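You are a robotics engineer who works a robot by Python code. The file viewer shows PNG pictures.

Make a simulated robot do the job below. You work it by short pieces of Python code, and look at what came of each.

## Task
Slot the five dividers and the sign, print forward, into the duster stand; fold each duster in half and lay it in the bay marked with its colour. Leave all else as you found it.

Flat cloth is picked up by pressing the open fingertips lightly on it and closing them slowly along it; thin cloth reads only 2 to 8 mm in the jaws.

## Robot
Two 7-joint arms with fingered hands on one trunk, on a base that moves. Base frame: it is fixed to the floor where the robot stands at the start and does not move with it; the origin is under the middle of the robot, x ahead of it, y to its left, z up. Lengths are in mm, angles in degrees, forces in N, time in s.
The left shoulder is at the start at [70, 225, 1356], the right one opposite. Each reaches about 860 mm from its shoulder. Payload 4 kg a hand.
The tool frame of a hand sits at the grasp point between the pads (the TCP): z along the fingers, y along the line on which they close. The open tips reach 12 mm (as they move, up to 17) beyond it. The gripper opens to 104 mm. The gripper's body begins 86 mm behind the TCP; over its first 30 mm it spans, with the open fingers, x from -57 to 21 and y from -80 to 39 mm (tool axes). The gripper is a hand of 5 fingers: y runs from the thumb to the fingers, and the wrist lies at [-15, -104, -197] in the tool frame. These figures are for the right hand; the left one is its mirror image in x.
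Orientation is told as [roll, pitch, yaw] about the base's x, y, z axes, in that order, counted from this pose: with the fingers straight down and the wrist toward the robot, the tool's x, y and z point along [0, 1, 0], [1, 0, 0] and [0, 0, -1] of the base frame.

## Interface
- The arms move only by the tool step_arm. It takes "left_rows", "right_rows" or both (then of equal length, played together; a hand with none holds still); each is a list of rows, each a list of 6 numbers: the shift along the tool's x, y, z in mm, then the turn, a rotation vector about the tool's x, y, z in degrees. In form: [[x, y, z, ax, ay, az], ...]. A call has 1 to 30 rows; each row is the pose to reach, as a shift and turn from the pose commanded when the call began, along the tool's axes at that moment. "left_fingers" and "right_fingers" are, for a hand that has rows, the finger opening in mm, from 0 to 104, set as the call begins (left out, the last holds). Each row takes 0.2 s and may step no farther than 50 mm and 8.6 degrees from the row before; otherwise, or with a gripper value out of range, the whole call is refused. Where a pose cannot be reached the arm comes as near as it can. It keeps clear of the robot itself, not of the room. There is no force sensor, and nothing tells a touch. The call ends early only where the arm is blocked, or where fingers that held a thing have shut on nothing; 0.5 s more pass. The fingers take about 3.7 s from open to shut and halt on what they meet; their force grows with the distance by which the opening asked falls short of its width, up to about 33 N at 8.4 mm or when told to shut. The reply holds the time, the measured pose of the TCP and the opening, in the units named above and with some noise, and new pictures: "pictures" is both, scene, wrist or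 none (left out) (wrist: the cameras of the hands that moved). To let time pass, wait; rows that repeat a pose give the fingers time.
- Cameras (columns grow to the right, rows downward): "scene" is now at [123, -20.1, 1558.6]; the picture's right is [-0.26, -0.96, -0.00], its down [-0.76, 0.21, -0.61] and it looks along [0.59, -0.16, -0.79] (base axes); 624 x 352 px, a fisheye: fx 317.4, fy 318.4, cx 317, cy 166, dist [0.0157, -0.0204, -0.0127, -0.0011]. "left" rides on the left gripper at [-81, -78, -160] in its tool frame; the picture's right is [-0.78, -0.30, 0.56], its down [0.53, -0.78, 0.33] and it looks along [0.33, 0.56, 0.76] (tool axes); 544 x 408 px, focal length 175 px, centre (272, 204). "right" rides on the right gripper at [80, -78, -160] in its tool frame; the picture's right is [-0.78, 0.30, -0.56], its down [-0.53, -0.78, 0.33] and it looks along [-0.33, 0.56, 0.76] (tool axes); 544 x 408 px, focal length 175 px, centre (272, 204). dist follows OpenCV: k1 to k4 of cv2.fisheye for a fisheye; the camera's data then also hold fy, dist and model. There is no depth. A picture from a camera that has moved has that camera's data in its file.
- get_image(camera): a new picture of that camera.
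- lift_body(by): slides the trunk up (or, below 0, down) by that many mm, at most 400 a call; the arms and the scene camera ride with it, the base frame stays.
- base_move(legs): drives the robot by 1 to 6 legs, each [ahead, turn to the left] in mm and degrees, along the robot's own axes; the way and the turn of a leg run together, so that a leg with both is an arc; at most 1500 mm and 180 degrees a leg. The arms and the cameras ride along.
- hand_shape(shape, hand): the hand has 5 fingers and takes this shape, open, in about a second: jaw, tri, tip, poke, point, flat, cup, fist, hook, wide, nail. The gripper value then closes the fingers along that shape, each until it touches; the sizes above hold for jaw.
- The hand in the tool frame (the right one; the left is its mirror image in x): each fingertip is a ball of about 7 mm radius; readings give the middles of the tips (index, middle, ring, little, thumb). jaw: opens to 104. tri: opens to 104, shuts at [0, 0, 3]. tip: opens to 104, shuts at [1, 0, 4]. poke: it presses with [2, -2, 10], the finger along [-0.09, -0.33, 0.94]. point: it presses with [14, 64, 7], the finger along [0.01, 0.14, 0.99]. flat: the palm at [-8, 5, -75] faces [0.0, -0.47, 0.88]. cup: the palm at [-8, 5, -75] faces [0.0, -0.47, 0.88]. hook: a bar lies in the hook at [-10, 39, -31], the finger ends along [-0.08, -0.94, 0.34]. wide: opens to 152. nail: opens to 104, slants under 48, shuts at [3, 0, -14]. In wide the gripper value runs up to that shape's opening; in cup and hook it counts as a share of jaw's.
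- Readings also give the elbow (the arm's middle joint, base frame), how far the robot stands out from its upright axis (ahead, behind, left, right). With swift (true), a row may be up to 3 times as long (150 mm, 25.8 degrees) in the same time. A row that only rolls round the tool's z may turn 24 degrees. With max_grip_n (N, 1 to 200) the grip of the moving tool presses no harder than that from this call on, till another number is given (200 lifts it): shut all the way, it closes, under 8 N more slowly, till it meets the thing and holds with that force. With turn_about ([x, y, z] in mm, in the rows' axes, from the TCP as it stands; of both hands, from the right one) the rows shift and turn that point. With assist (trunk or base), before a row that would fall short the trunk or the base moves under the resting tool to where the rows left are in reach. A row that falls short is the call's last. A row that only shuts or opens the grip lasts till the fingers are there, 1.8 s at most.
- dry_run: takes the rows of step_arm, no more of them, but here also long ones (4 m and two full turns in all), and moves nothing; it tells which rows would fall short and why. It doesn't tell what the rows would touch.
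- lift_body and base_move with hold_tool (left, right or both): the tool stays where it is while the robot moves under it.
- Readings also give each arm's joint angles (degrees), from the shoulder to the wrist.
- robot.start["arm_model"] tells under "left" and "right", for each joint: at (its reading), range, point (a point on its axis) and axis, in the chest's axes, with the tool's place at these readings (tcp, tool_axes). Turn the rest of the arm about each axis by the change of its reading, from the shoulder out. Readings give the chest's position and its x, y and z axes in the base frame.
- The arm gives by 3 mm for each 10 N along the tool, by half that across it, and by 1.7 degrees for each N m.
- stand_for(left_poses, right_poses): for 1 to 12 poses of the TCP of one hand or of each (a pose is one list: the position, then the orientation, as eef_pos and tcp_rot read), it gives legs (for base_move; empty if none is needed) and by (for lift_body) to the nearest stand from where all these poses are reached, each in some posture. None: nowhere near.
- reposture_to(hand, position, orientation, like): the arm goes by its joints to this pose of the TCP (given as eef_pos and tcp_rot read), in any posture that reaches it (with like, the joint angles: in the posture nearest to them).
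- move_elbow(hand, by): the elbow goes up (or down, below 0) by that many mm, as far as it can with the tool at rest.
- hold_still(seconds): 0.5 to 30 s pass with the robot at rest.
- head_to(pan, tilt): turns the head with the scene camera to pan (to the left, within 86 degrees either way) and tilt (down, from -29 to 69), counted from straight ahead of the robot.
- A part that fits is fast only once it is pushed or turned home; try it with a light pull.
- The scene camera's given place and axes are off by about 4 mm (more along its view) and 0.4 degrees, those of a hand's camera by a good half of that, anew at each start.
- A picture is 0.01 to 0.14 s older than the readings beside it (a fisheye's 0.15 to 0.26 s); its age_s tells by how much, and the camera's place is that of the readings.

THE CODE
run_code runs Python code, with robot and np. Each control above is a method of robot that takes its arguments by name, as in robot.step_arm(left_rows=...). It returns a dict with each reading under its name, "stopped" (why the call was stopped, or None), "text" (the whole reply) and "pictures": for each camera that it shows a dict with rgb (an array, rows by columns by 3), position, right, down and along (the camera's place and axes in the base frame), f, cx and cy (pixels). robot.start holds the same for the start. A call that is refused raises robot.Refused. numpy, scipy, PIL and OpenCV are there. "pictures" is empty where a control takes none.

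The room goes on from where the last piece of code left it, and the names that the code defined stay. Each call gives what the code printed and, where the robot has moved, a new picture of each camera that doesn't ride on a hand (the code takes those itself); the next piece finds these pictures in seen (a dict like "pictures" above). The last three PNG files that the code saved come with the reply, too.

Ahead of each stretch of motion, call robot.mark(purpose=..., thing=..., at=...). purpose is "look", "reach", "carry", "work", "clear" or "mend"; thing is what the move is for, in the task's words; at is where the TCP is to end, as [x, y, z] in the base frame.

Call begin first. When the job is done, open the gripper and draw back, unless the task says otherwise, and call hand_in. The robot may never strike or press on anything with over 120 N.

Request:
begin()

```text
The code runs in /workdir/runs/start0.
clock: 0.0
left_eef_pos: [567.1, 45.6, 1078.7]
left_tcp_rot: [0.0, -0.1, 0.1]
left_opening: 103.6
left_shape: jaw
left_fingertips: [[-6.5, 58.2, 3.4], [11.1, 58.9, 4.0], [28.5, 59.8, 0.5], [43.1, 56.9, -19.2], [0.7, -59.4, 2.3]]
left_joint angles: [40.0, 9.1, -40.4, 102.3, 8.9, -98.6, 41.9]
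left_elbow: [293.0, 265.0, 1114.0]
right_eef_pos: [310.8, -352.6, 1020.3]
right_tcp_rot: [0.0, 0.0, 0.0]
right_opening: 103.7
right_shape: jaw
right_fingertips: [[5.9, 59.2, 3.1], [-11.0, 59.5, 3.8], [-28.2, 58.1, 0.4], [-42.8, 56.0, -19.7], [-0.5, -58.9, 1.7]]
right_joint angles: [-40.1, 33.5, 29.4, 143.2, 38.2, -71.2, 12.0]
right_elbow: [-90.0, -415.0, 1138.0]
trunk travel left (down, up): [-851.0, 89.0]
robot x, y, heading: [1.1, -1.9, -0.1]
stands out: [640.0, 270.0, 330.0, 490.0]
chest position: [0.2, -0.2, 1355.6]
chest axes: [[1.0, 0.0, -0.0001], [0.0, 1.0, 0.0001], [0.0001, -0.0001, 1.0]]
head pan, tilt: [-15.3, 52.4]
at 0 s; pictures: scene
```

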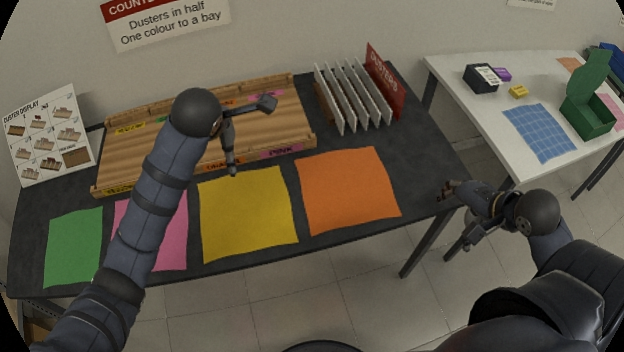

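```python
import numpy as np, cv2
from PIL import Image
print(robot.start.keys())
for k,v in robot.start.items():
    if k not in('pictures','text'): print(k,v)
p=robot.start['pictures']['scene']
print({k:v for k,v in p.items() if k!='rgb'})
def save(im,name,s=2):
    im=np.asarray(im)
    Image.fromarray(im).resize((int(im.shape[1]*s),int(im.shape[0]*s)),Image.LANCZOS).save(name)
save(p['rgb'],'s0.png',3)
for c in('left','right'):
    r=robot.get_image(camera=c)
    q=r['pictures'][c]
    print({k:v for k,v in q.items() if k!='rgb'})
    save(q['rgb'],c+'0.png',2)
```

```text
dict_keys(['stopped', 'text', 'clock', 'left_eef_pos', 'left_tcp_rot', 'left_opening', 'left_shape', 'left_fingertips', 'left_joint angles', 'left_elbow', 'right_eef_pos', 'right_tcp_rot', 'right_opening', 'right_shape', 'right_fingertips', 'right_joint angles', 'right_elbow', 'trunk travel left (down, up)', 'robot x, y, heading', 'stands out', 'chest position', 'chest axes', 'head pan, tilt', 'pictures', 'arm_model'])
stopped None
clock 0.0
left_eef_pos [567.1, 45.6, 1078.7]
left_tcp_rot [0.0, -0.1, 0.1]
left_opening 103.6
left_shape jaw
left_fingertips [[-6.5, 58.2, 3.4], [11.1, 58.9, 4.0], [28.5, 59.8, 0.5], [43.1, 56.9, -19.2], [0.7, -59.4, 2.3]]
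left_joint angles [40.0, 9.1, -40.4, 102.3, 8.9, -98.6, 41.9]
left_elbow [293.0, 265.0, 1114.0]
right_eef_pos [310.8, -352.6, 1020.3]
right_tcp_rot [0.0, 0.0, 0.0]
right_opening 103.7
right_shape jaw
right_fingertips [[5.9, 59.2, 3.1], [-11.0, 59.5, 3.8], [-28.2, 58.1, 0.4], [-42.8, 56.0, -19.7], [-0.5, -58.9, 1.7]]
right_joint angles [-40.1, 33.5, 29.4, 143.2, 38.2, -71.2, 12.0]
right_elbow [-90.0, -415.0, 1138.0]
trunk travel left (down, up) [-851.0, 89.0]
robot x, y, heading [1.1, -1.9, -0.1]
stands out [640.0, 270.0, 330.0, 490.0]
chest position [0.2, -0.2, 1355.6]
chest axes [[1.0, 0.0, -0.0001], [0.0, 1.0, 0.0001], [0.0001, -0.0001, 1.0]]
head pan, tilt [-15.3, 52.4]
arm_model {'left': {'at': [40.04, 9.13, -40.43, 102.34, 8.93, -98.61, 41.89], 'range': [[-66.0, 170.0], [-23.0, 147.0], [-147.0, 147.0], [2.0, 144.0], [-164.0, 164.0], [-115.0, 115.0], [-172.0, 172.0]], 'point': [[69.8, 155.2, 0.1], [69.8, 225.2, 0.0], [132.7, 240.9, -74.8], [292.4, 264.7, -241.2], [357.1, 199.7, -198.3], [462.1, 60.7, -79.6], [495.3, 60.8, -123.5]], 'axis': [[0.0, -1.0, 0.0001], [0.7655, 0.0001, 0.6434], [-0.6353, -0.1587, 0.7558], [-0.4187, -0.7516, -0.5097], [-0.4983, 0.6593, -0.563], [-0.5314, -0.7454, -0.4025], [-0.6028, -0.0011, 0.7979]], 'slides': [False, False, False, False, False, False, False], 'tcp': [566.8, 45.9, -276.7], 'tool_axes': [[-0.0018, 1.0, 0.0001], [1.0, 0.0018, 0.0012], [0.0012, 0.0001, -1.0]]}, 'right': {'at': [-40.06, 33.46, 29.42, 143.23, 38.25, -71.16, 11.98], 'range': [[-66.0, 170.0], [-23.0, 147.0], [-147.0, 147.0], [2.0, 144.0], [-164.0, 164.0], [-115.0, 115.0], [-172.0, 172.0]], 'point': [[69.8, -154.8, 0.1], [69.8, -224.8, 0.1], [16.7, -279.4, -63.1], [-90.5, -415.0, -217.7], [9.2, -408.7, -201.2], [205.9, -367.3, -137.9], [239.1, -367.3, -181.8]], 'axis':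 [[0.0, -1.0, 0.0001], [-0.7655, 0.0001, 0.6435], [-0.5368, -0.5515, -0.6385], [-0.067, -0.7266, 0.6838], [0.9335, 0.1964, 0.3001], [0.1655, -0.9782, 0.1253], [0.6025, -0.0003, -0.7981]], 'slides': [False, False, False, False, False, False, False], 'tcp': [310.6, -352.4, -335.1], 'tool_axes': [[0.0001, 1.0, -0.0003], [1.0, -0.0001, 0.0009], [0.0009, -0.0003, -1.0]]}}
{'position': array([ 123. ,  -20.1, 1558.6]), 'right': array([-2.634e-01, -9.647e-01, -1.000e-04]), 'down': array([-0.7641,  0.2087, -0.6104]), 'along': array([ 0.5889, -0.1607, -0.7921]), 'f': 317.4, 'cx': 317.0, 'cy': 166.0, 'fy': 318.4, 'dist': array([ 0.0157, -0.0204, -0.0127, -0.0011]), 'model': 'fisheye', 'age_s': 0.172}
{'position': array([ 488.8,  -35. , 1238.2]), 'right': array([-0.2944, -0.7765, -0.5571]), 'down': array([-0.7774,  0.5336, -0.333 ]), 'along': array([ 0.5558,  0.3351, -0.7608]), 'f': 174.7, 'cx': 272.0, 'cy': 204.0, 'age_s': 0.04}
{'position': array([ 231.8, -272. , 1180.6]), 'right': array([ 0.2955, -0.7761,  0.5571]), 'down': array([-0.7768, -0.5346, -0.3328]), 'along': array([ 0.5561, -0.3344, -0.7609]), 'f': 174.7, 'cx': 272.0, 'cy': 204.0, 'age_s': 0.033}
at 0 s; pictures: s0.png, left0.png, right0.png
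```

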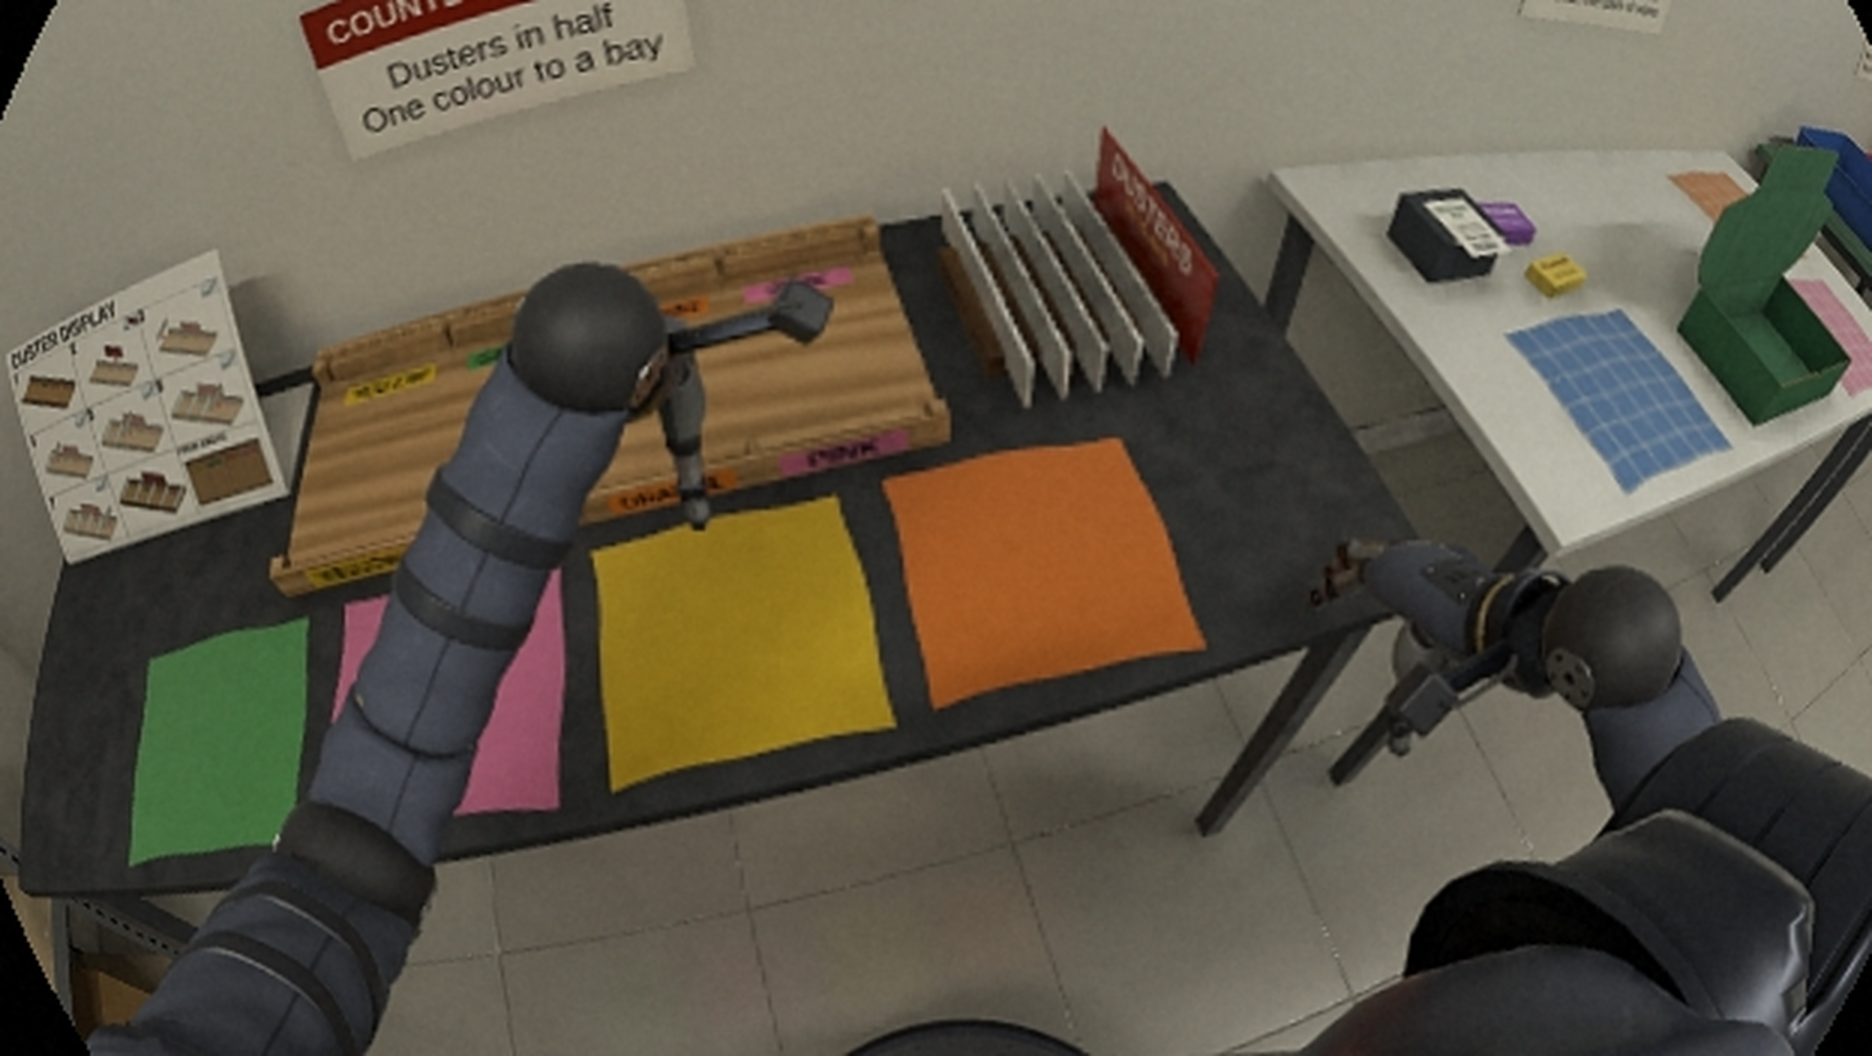

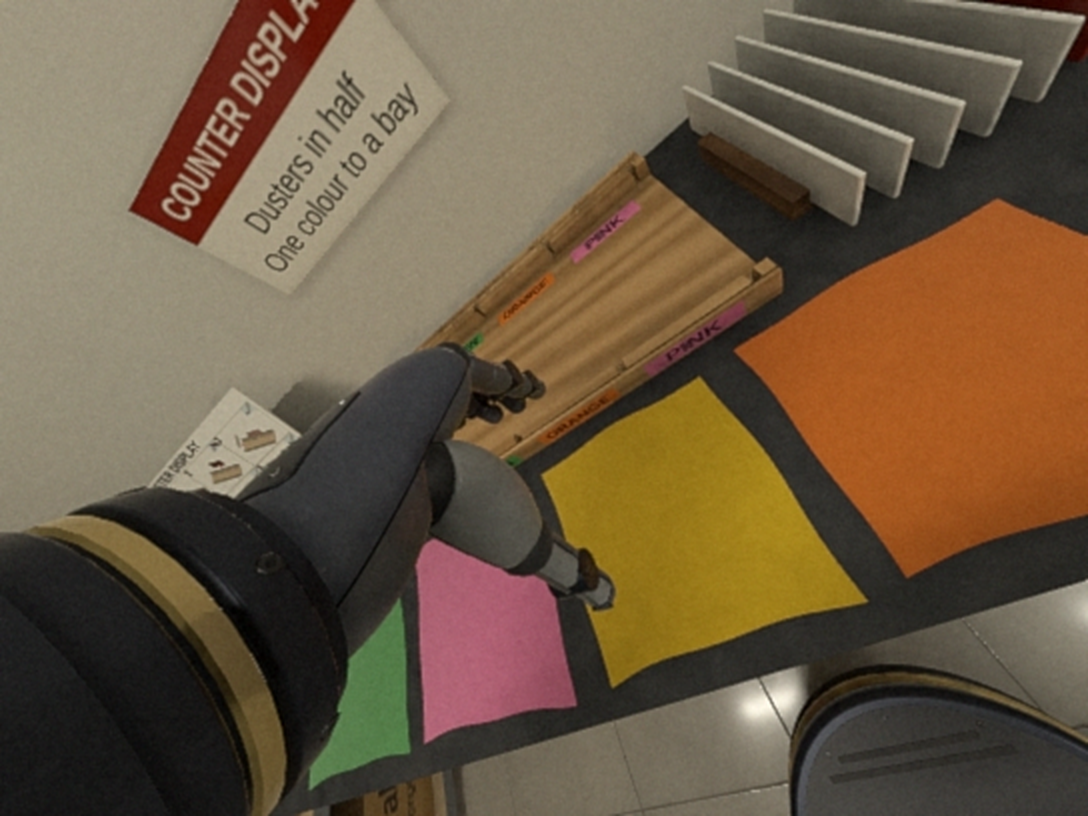

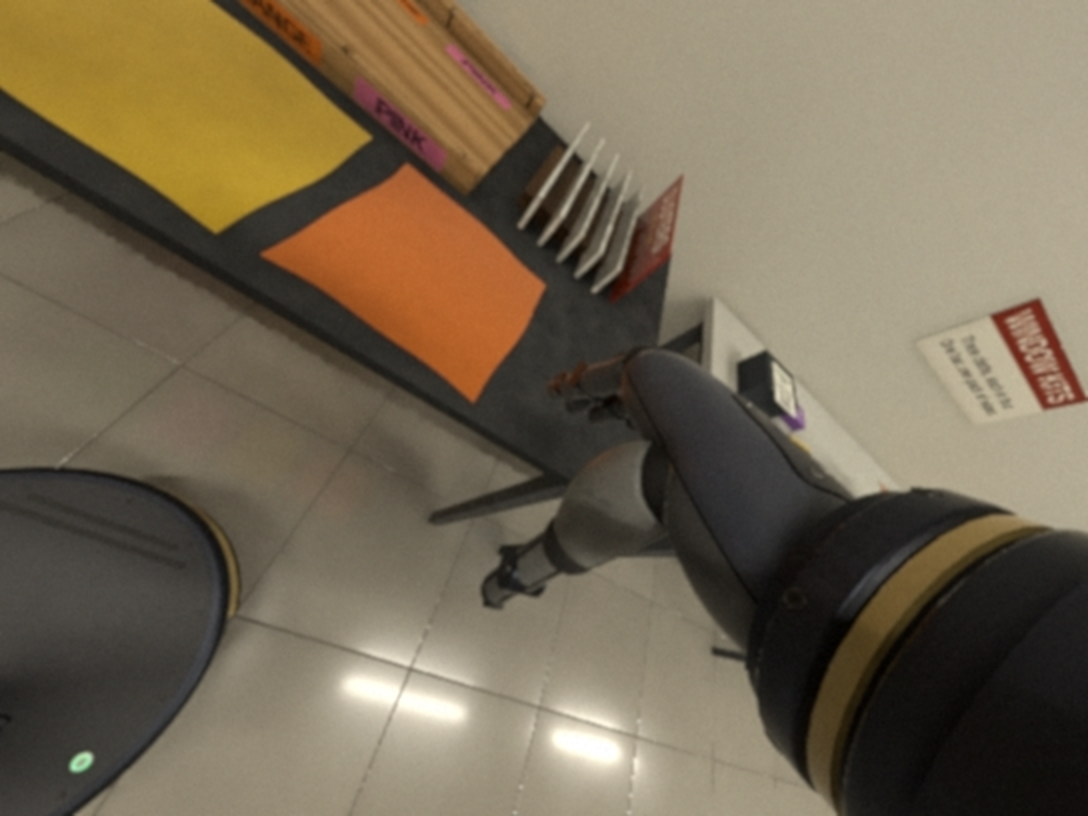

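```python
from scipy.spatial.transform import Rotation as Rot
def grab(c,n=8):
    ims=[];q=None;P=[]
    for i in range(n):
        q=robot.get_image(camera=c)['pictures'][c]
        ims.append(q['rgb'].astype(float));P.append(np.r_[q['position'],q['right'],q['down'],q['along']])
    q=dict(q);q['rgb']=np.clip(np.mean(ims,0),0,255).astype(np.uint8)
    P=np.mean(P,0);q['position'],q['right'],q['down'],q['along']=P[:3],P[3:6],P[6:9],P[9:]
    return q
def ray(q,u,v):
    if q.get('model')=='fisheye':
        x=(u-q['cx'])/q['f'];y=(v-q['cy'])/q['fy'];td=np.hypot(x,y);t=td
        k=q['dist']
        for i in range(20):
            f=t*(1+k[0]*t**2+k[1]*t**4+k[2]*t**6+k[3]*t**8)-td
            t-=f/(1+3*k[0]*t**2+5*k[1]*t**4+7*k[2]*t**6+9*k[3]*t**8)
        s=np.sin(t)/max(td,1e-9);d=np.array([x*s,y*s,np.cos(t)])
    else:
        d=np.array([(u-q['cx'])/q['f'],(v-q['cy'])/q['f'],1.])
    w=d[0]*q['right']+d[1]*q['down']+d[2]*q['along']
    return w/np.linalg.norm(w)
def proj(q,P):
    P=np.asarray(P,float);d=P-q['position']
    x=d@q['right'];y=d@q['down'];z=d@q['along']
    if q.get('model')=='fisheye':
        r=np.hypot(x,y);t=np.arctan2(r,z);k=q['dist']
        td=t*(1+k[0]*t**2+k[1]*t**4+k[2]*t**6+k[3]*t**8)
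        return np.stack([q['cx']+q['f']*td*x/np.maximum(r,1e-9),q['cy']+q['fy']*td*y/np.maximum(r,1e-9)],-1)
    z=np.maximum(z,1e-3)
    return np.stack([q['cx']+q['f']*x/z,q['cy']+q['f']*y/z],-1)
def onz(q,u,v,z):
    d=ray(q,u,v);return q['position']+d*(z-q['position'][2])/d[2]
def onplane(q,u,v,p0,n):
    d=ray(q,u,v);return q['position']+d*((np.asarray(p0)-q['position'])@n)/(d@n)
def tri(obs):
    A=np.zeros((3,3));b=np.zeros(3)
    for q,u,v in obs:
        d=ray(q,u,v);M=np.eye(3)-np.outer(d,d);A+=M;b+=M@q['position']
    P=np.linalg.solve(A,b)
    return P.round(1),[ (proj(q,P)-[u,v]).round(1).tolist() for q,u,v in obs]
def crop(q,x0,y0,x1,y1,s,name,pts=None,grid=10,gain=1):
    im=q['rgb'] if isinstance(q,dict) else q
    M=np.array([[s,0,-x0*s],[0,s,-y0*s]],float)   # pixel centre (x0,y0) -> (0,0)
    o=cv2.warpAffine(im,M,(int((x1-x0)*s),int((y1-y0)*s)),flags=cv2.INTER_CUBIC)
    o=np.clip(o*float(gain),0,255).astype(np.uint8)
    if grid:
        for x in range(int(np.ceil(x0/grid))*grid,x1,grid):
            X=int((x-x0)*s);cv2.line(o,(X,0),(X,6),(0,255,255),1);cv2.putText(o,str(x),(X-10,18),0,.35,(0,255,255),1)
        for y in range(int(np.ceil(y0/grid))*grid,y1,grid):
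            Y=int((y-y0)*s);cv2.line(o,(0,Y),(6,Y),(0,255,255),1);cv2.putText(o,str(y),(8,Y+4),0,.35,(0,255,255),1)
    if pts is not None:
        for u,v in pts: cv2.circle(o,(int(round((u-x0)*s)),int(round((v-y0)*s))),2,(0,255,0),-1)
    Image.fromarray(o).save(name)
S0=grab('scene',12);L0=grab('left',12);R0=grab('right',12)
crop(S0,0,75,110,195,9,'a.png',gain=1.2)
crop(S0,290,30,420,150,9,'b.png',gain=1.3)
crop(L0,240,0,544,240,5,'c.png',gain=1.3)
print(tri([(S0,885/3,481/3),(L0,735/2,349/2),(R0,408/2,164/2)]))
print(tri([(S0,934/3,707/3),(L0,908/2,576/2),(R0,262/2,256/2)]))
print(tri([(S0,1119/3,438/3),(L0,998/2,199/2),(R0,546/2,286/2)]))
print(tri([(S0,838/3,496/3),(L0,700/2,377/2),(R0,373/2,138/2)]))
print(tri([(S0,895/3,727/3),(L0,868/2,601/2),(R0,218/2,233/2)]))
```

```text
(array([ 704.7, -109.6,  824.1]), [[-0.6, 0.7], [0.4, -0.2], [0.7, -0.1]])
(array([454.9, -95.7, 823.5]), [[-0.0, 1.4], [0.2, -0.5], [1.1, -1.1]])
(array([ 697.2, -357.4,  821.9]), [[0.0, 0.8], [-0.4, -0.7], [0.2, -0.2]])
(array([698.2, -61.3, 824.1]), [[-0.4, 0.8], [0.3, -0.6], [0.3, -0.3]])
(array([447.7, -60.7, 823.5]), [[0.2, 0.6], [-0.2, -0.3], [0.2, -0.5]])
at 0 s; pictures: a.png, b.png, c.png
```

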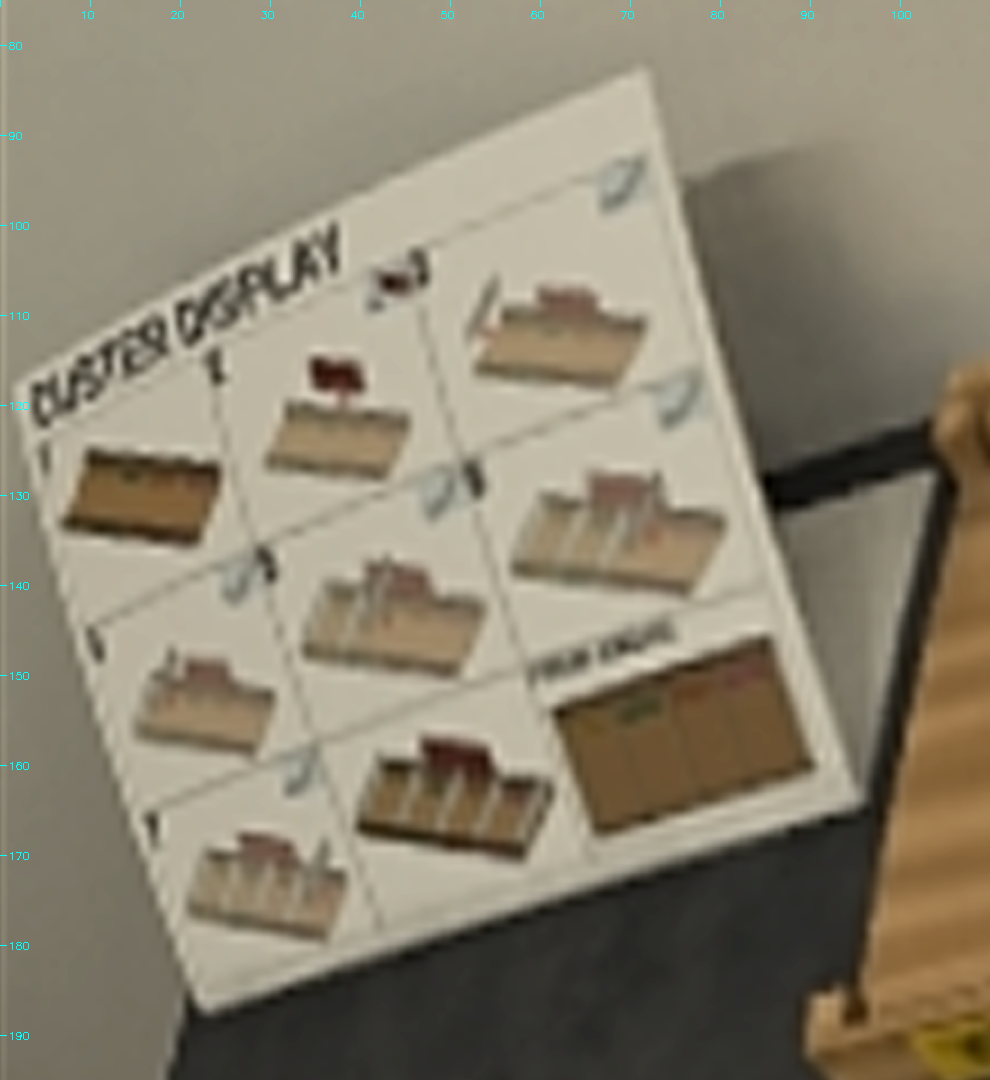

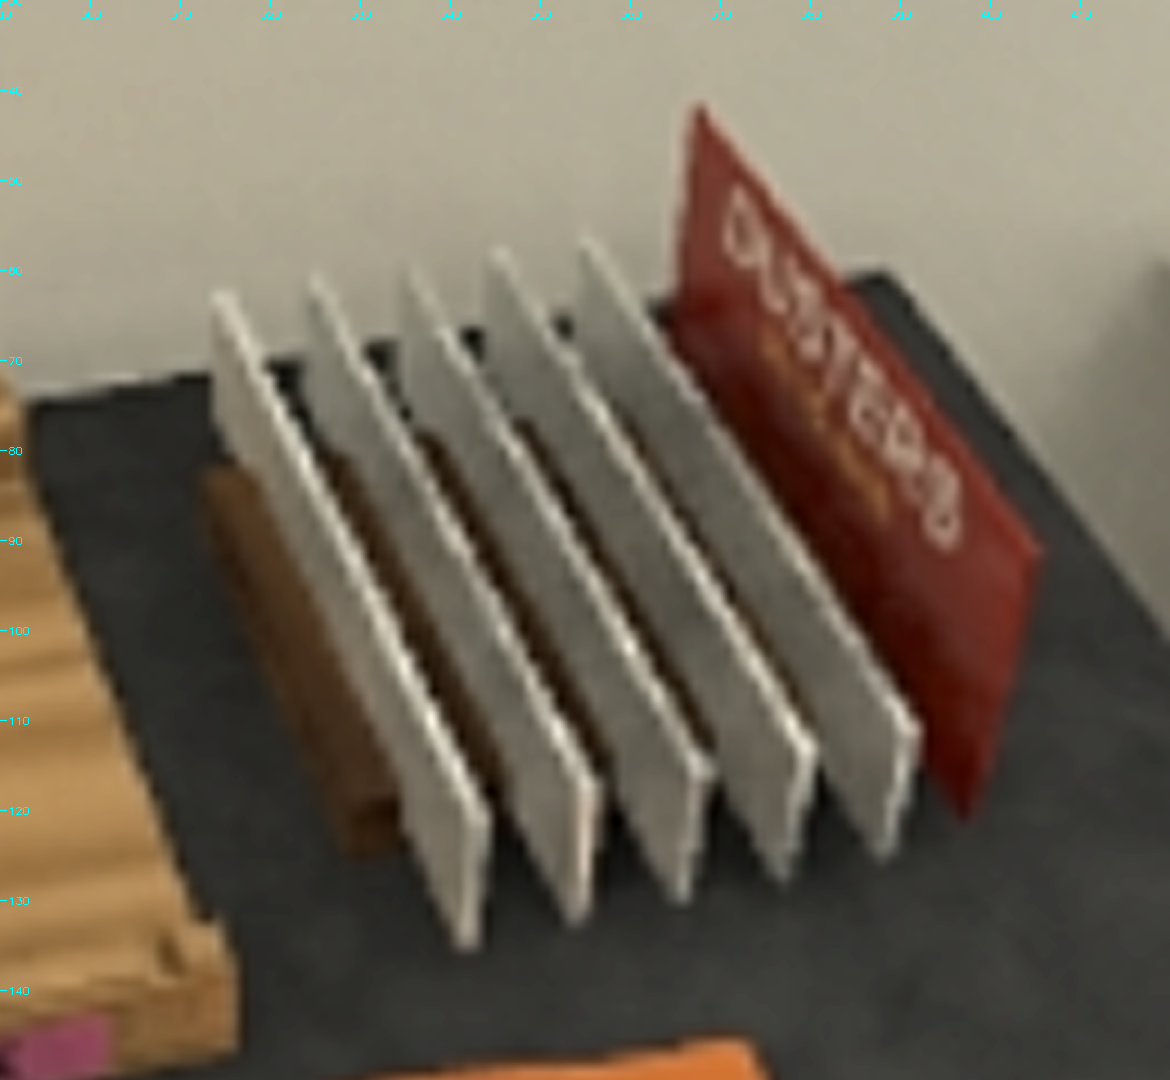

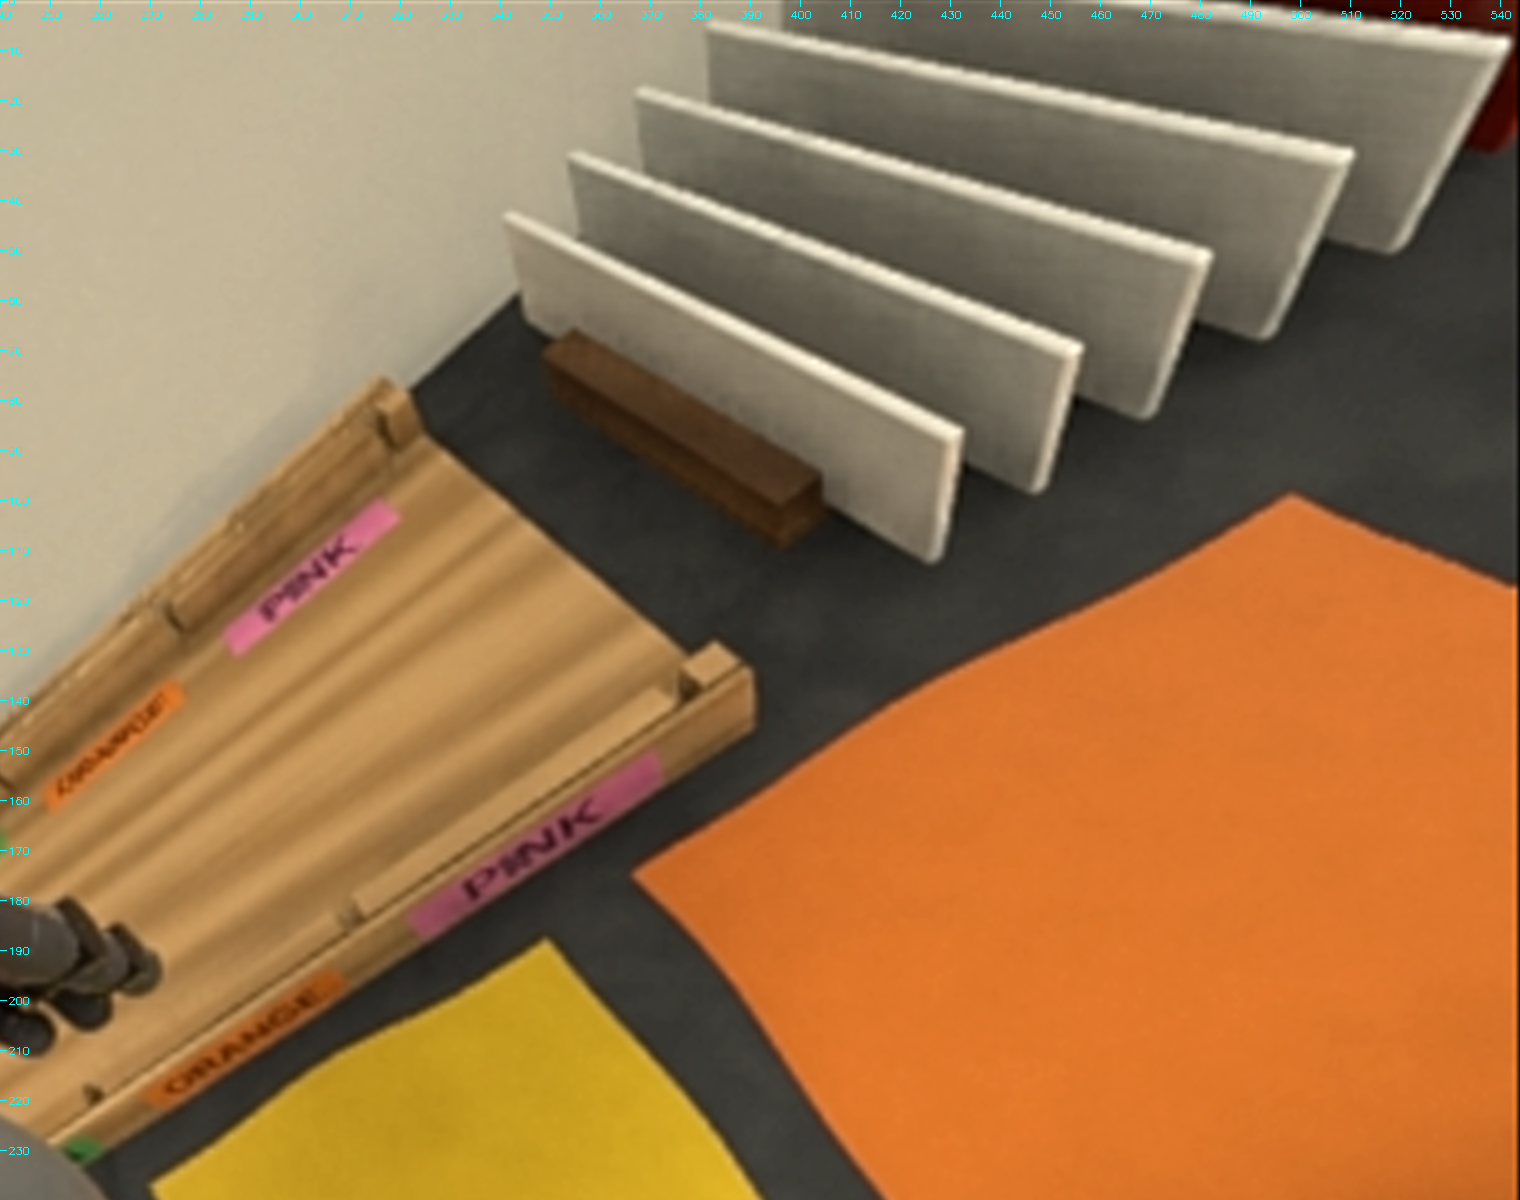

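```python
crop(R0,200,0,360,170,7,'a.png',gain=1.3)
crop(S0,80,60,330,210,7,'b.png',gain=1.2)
# ortho view of the table plane
def ortho(q,z,x0,x1,y0,y1,s,name=None,grid=50,gain=1.2):
    # image: up=+x, left=+y
    H=int((x1-x0)*s);W=int((y1-y0)*s)
    X=x1-np.arange(H)/s;Y=y1-np.arange(W)/s
    XX,YY=np.meshgrid(X,Y,indexing='ij')
    P=np.stack([XX,YY,np.full_like(XX,z)],-1)
    uv=proj(q,P).astype(np.float32)
    o=cv2.remap(q['rgb'],uv[...,0],uv[...,1],cv2.INTER_CUBIC)
    o=np.clip(o*float(gain),0,255).astype(np.uint8)
    if grid:
        for x in range(int(np.ceil(x0/grid))*grid,int(x1),grid):
            r=int(round((x1-x)*s));cv2.line(o,(0,r),(8,r),(0,255,255),1);cv2.putText(o,str(x),(10,r+4),0,.38,(0,255,255),1)
            for y in range(int(np.ceil(y0/grid))*grid,int(y1),grid):
                c=int(round((y1-y)*s));cv2.circle(o,(c,r),1,(0,255,255),-1)
        for y in range(int(np.ceil(y0/grid))*grid,int(y1),grid):
            c=int(round((y1-y)*s));cv2.line(o,(c,0),(c,8),(0,255,255),1);cv2.putText(o,str(y),(c-12,20),0,.38,(0,255,255),1)
    if name: Image.fromarray(o).save(name)
    return o
ortho(S0,822,300,1200,-700,1000,1.1,'c.png');
```

```text
at 0 s; pictures: a.png, b.png, c.png
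```

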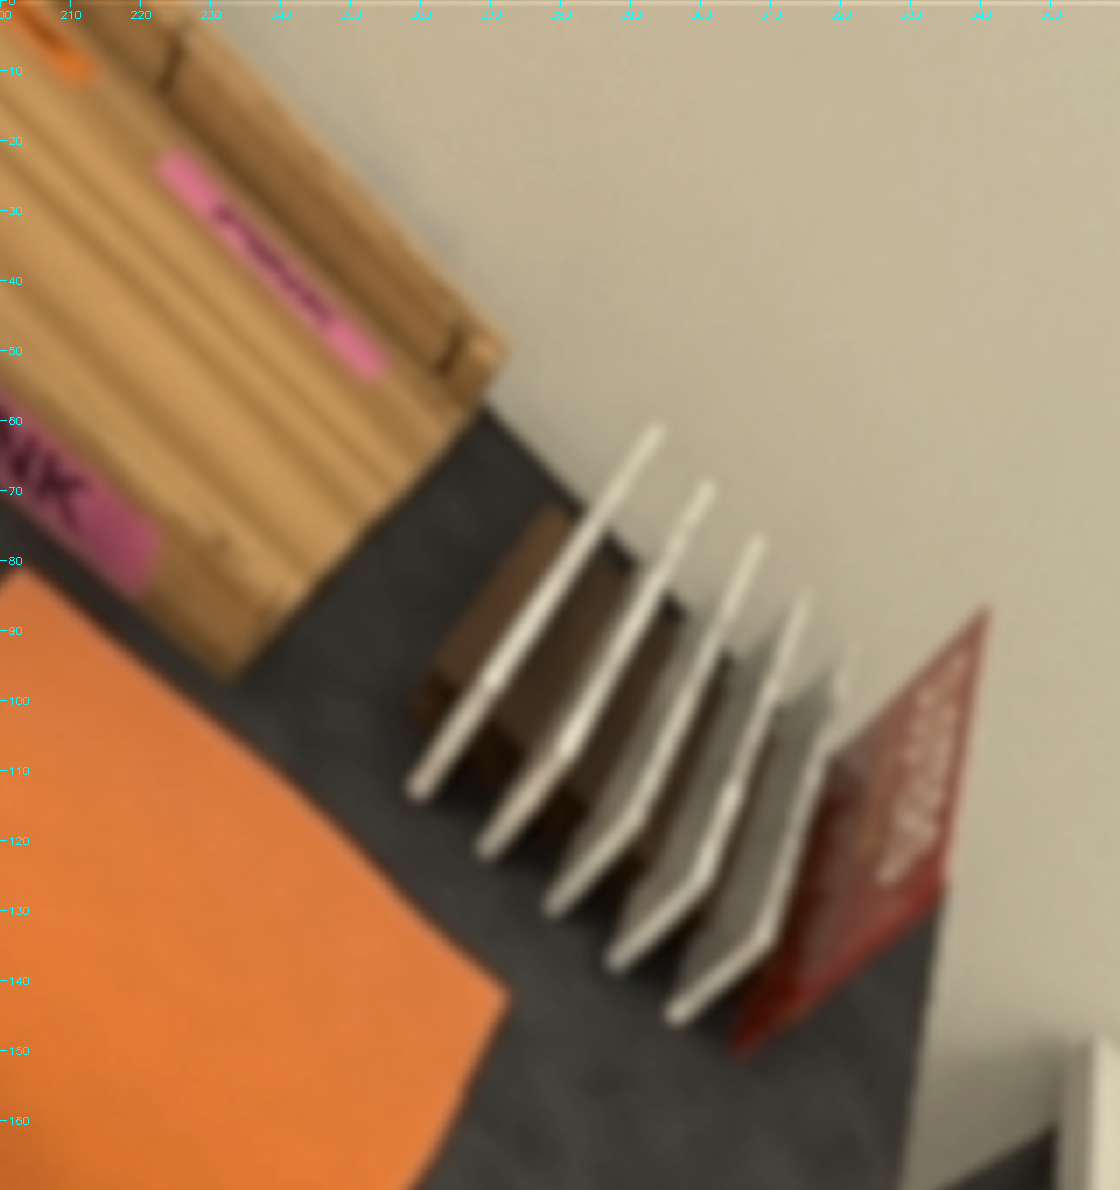

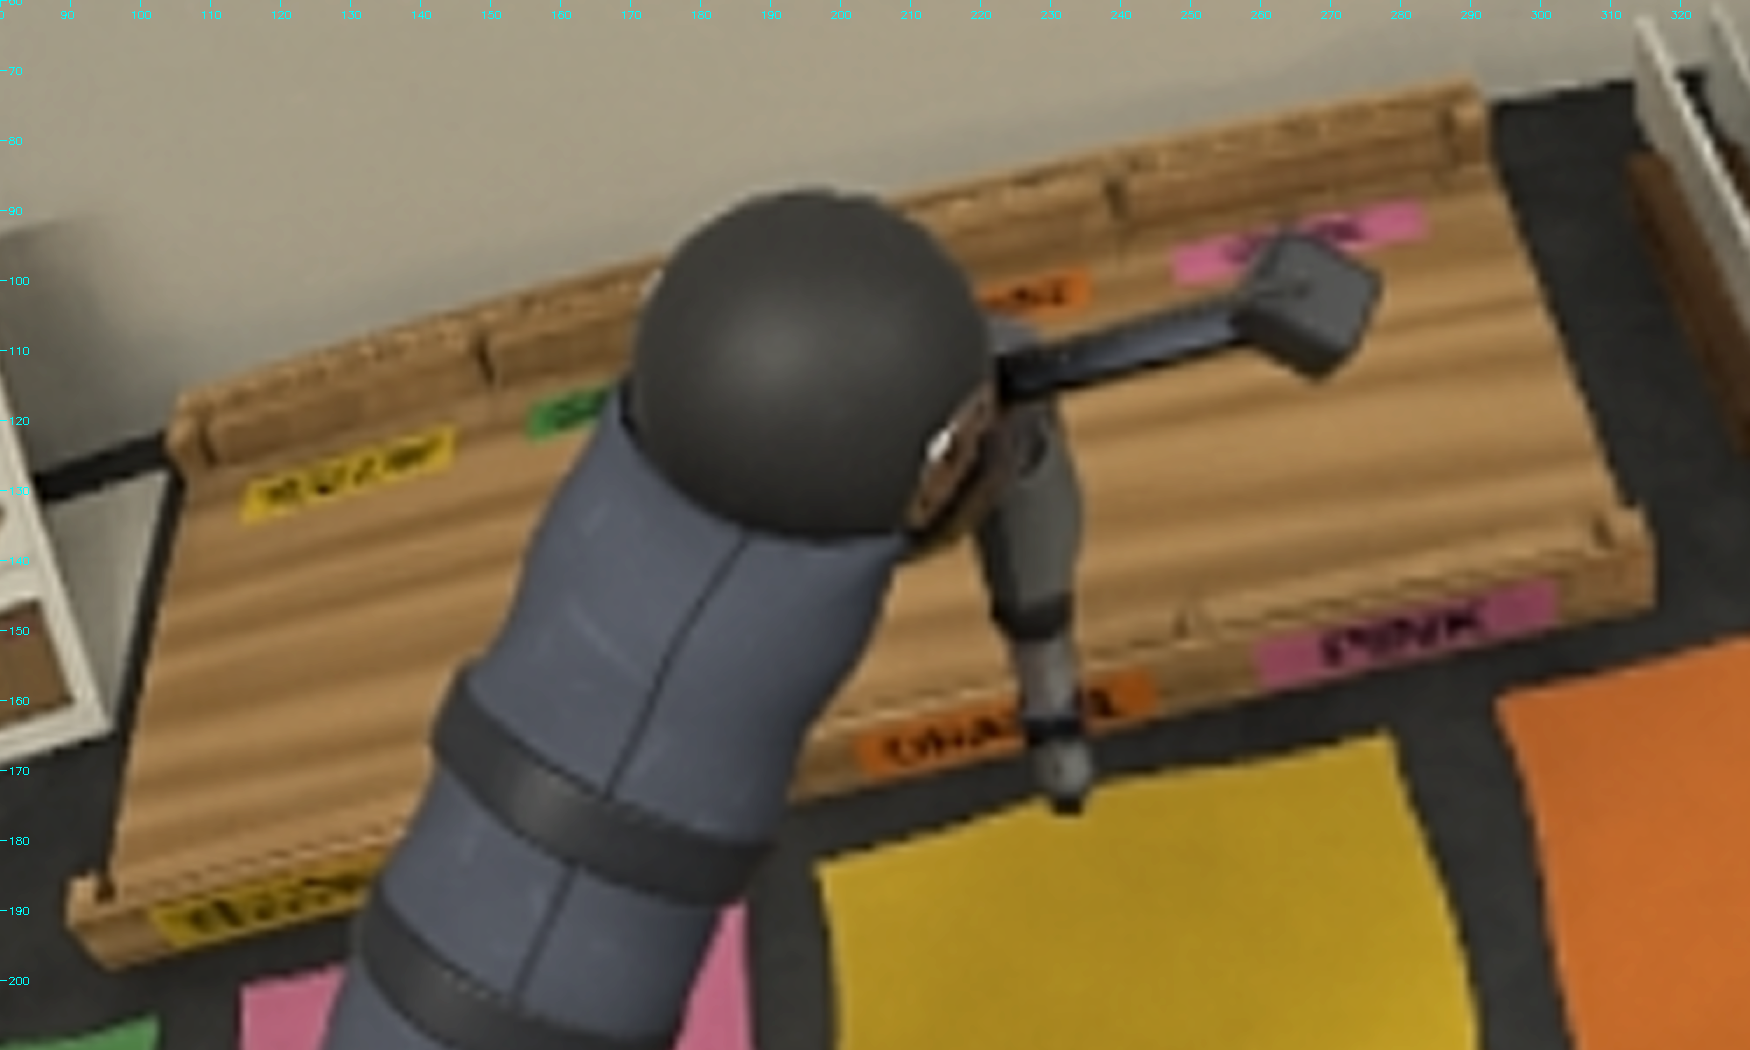

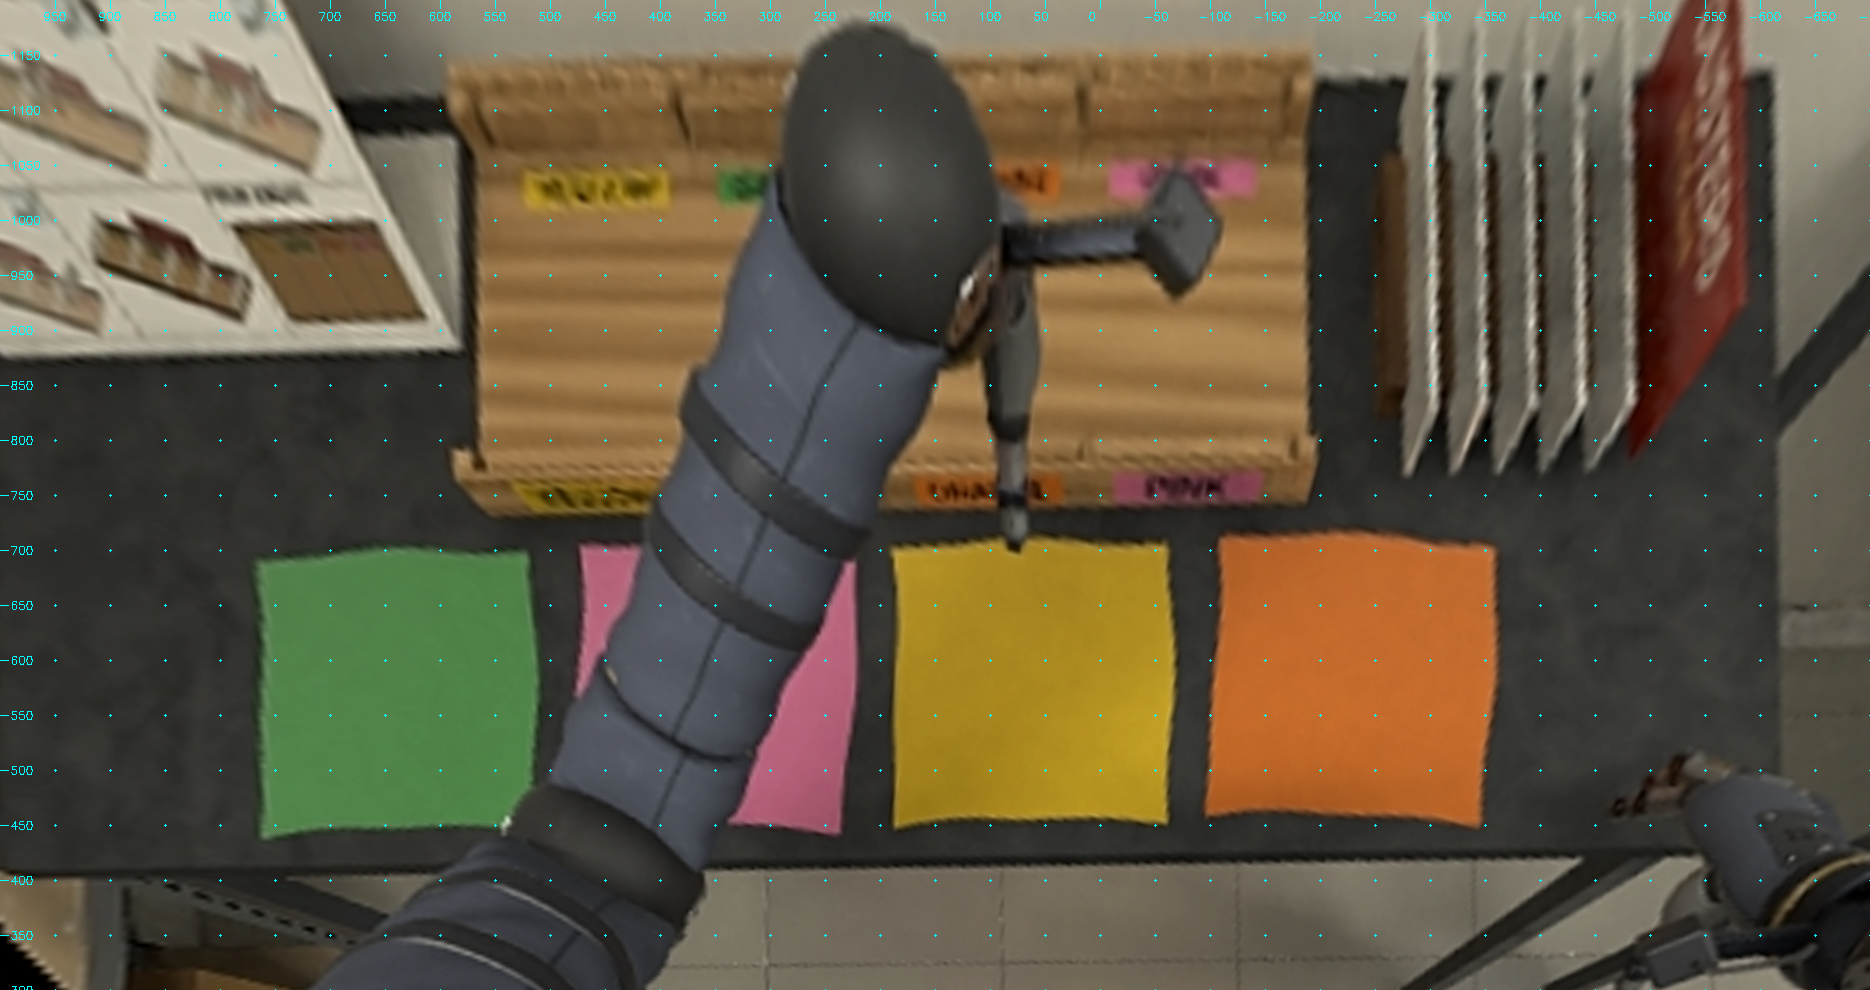

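```python
# divider near top corners
Sb=lambda x,y:(290+x/9,30+y/9)
Lc=lambda x,y:(240+x/5,y/5)
Ra=lambda x,y:(200+x/7,y/7)
print('near top')
for s,l,r in [((478,818),(955,432),(492,684)),((590,787),(1075,347),(568,748)),((702,768),(1205,255),(635,815)),((805,745),(1346,153),(702,880)),((910,728),(1505,42),(765,940))]:
    print(tri([(S0,*Sb(*s)),(L0,*Lc(*l)),(R0,*Ra(*r))]))
print('near bottom')
for s,l,r in [((467,948),(935,562),(415,797)),((577,925),(1040,492),(484,855)),((682,903),(1150,417),(551,913)),((783,880),(1268,338),(613,968)),((883,858),(1398,250),(673,1020))]:
    print(tri([(S0,*Sb(*s)),(L0,*Lc(*l)),(R0,*Ra(*r))]))
print('far top')
for s,l,r in [((222,292),(508,214),(657,426)),((315,275),(573,153),(708,483)),((410,262),(641,90),(758,537)),((498,248),(710,23),(805,592))]:
    print(tri([(S0,*Sb(*s)),(L0,*Lc(*l)),(R0,*Ra(*r))]))
print('sign')
for s,r in [((700,102),(988,603)),((1043,548),(945,893)),((965,825),(735,1060))]:
    print(tri([(S0,*Sb(*s)),(R0,*Ra(*r))]))
print('rack near-left top, bottom, far-left top')
print(tri([(S0,*Sb(352,803)),(L0,*Lc(782,503)),(R0,*Ra(420,668))]))
print(tri([(S0,*Sb(350,858)),(L0,*Lc(783,550)),(R0,*Ra(405,718))]))
print(tri([(S0,*Sb(203,472)),(L0,*Lc(543,345)),(R0,*Ra(550,508))]))
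S2=lambda x,y:(80+x/7,60+y/7)
print('stand: front right bottom; front right top; back right top')
print(tri([(S0,*S2(1655,605)),(L0,*Lc(755,728)),(R0,*Ra(230,685))]))
print(tri([(S0,*S2(1655,548)),(L0,*Lc(753,672))]))
print(tri([(S0,*S2(1643,508)),(L0,*Lc(720,642))]))
print(tri([(S0,*S2(1472,82)),(L0,*Lc(385,376)),(R0,*Ra(508,345))]))
print('pink label corners')
print(tri([(S0,*S2(1428,236)),(L0,*Lc(400,517)),(R0,*Ra(375,385))]))
print(tri([(S0,*S2(1178,286)),(L0,*Lc(236,658)),(R0,*Ra(155,170))]))
print('slots')
print(tri([(S0,*S2(1112,185)),(L0,*Lc(168,607)),(R0,*Ra(182,35))]))
print(tri([(S0,*S2(1447,120)),(L0,*Lc(378,412)),(R0,*Ra(460,330))]))
```

```text
near top
(array([ 756.1, -274. ,  895. ]), [[0.1, 0.8], [-1.0, 0.4], [0.8, -0.4]])
(array([ 756.3, -313.6,  897.5]), [[0.1, 1.3], [-1.2, -0.4], [0.8, -0.4]])
(array([ 756.6, -353.8,  896.7]), [[-0.1, 1.3], [-1.2, -0.1], [1.0, -0.4]])
(array([ 759.1, -394.9,  895.3]), [[0.3, 1.5], [-2.2, 0.2], [0.9, -0.6]])
(array([ 758.6, -435.1,  895.5]), [[0.4, 1.4], [-2.4, 0.4], [0.9, -0.6]])
near bottom
(array([ 755.7, -274. ,  830.6]), [[0.1, 1.2], [-0.8, -0.4], [0.6, -0.4]])
(array([ 754.5, -313.7,  832.6]), [[-0.0, 1.2], [-0.7, -0.4], [0.7, -0.4]])
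(array([ 755.8, -354.3,  832.1]), [[0.0, 1.1], [-0.8, -0.4], [0.6, -0.3]])
(array([ 756.9, -394.3,  831.8]), [[0.1, 1.3], [-1.1, -0.5], [0.7, -0.4]])
(array([ 757.4, -434.4,  832.2]), [[0.1, 1.4], [-1.3, -0.5], [0.8, -0.4]])
far top
(array([1075.2, -270.2,  896.2]), [[-0.3, 0.9], [-0.6, 0.2], [1.0, -0.1]])
(array([1076.5, -310.5,  896.1]), [[-0.2, 1.1], [-0.8, 0.4], [1.1, -0.2]])
(array([1076. , -350.7,  896.4]), [[-0.3, 1.0], [-0.7, 0.2], [1.1, -0.1]])
(array([1081.6, -392. ,  893.9]), [[-0.2, 1.0], [-0.9, 0.7], [1.1, -0.2]])
sign
(array([1080.6, -474.1,  958.5]), [[-0.8, 0.5], [0.9, 0.2]])
(array([ 780.5, -482.3,  955. ]), [[-0.7, 0.4], [0.8, 0.2]])
(array([ 783.2, -481.6,  819.1]), [[-0.3, 0.2], [0.3, 0.1]])
rack near-left top, bottom, far-left top
(array([ 814.2, -247.6,  849.6]), [[-0.3, 1.9], [-1.2, 1.2], [2.4, -0.8]])
(array([ 818.1, -250.6,  819.1]), [[0.2, 1.5], [-1.0, -0.1], [1.0, -0.5]])
(array([1019.5, -248.3,  849.9]), [[0.1, 0.6], [-0.6, 1.3], [1.2, -0.4]])
stand: front right bottom; front right top; back right top
(array([ 739.6, -186.2,  822. ]), [[-0.1, 1.2], [-0.3, -0.7], [0.6, -0.4]])
(array([ 733.9, -184.4,  869.3]), [[-0.2, 0.4], [0.2, -0.6]])
(array([ 755.8, -185. ,  870.7]), [[-0.3, 0.5], [0.2, -0.8]])
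(array([1088.3, -180.4,  863.6]), [[-0.1, 0.7], [-0.5, 0.3], [0.8, -0.1]])
pink label corners
(array([1010.4, -139.3,  830.1]), [[0.0, 0.2], [-0.2, 0.1], [0.3, -0.0]])
(array([1007.8,   -7. ,  829.8]), [[-0.4, 0.7], [0.0, -0.1], [0.7, -0.1]])
slots
(array([1057.5,   14.9,  863. ]), [[0.3, 0.8], [-0.8, 0.5], [1.1, 0.0]])
(array([1057.1, -160.4,  865. ]), [[-0.1, 0.7], [-0.4, 1.2], [1.4, -0.4]])
at 0 s; pictures: none, as the robot has not moved
```

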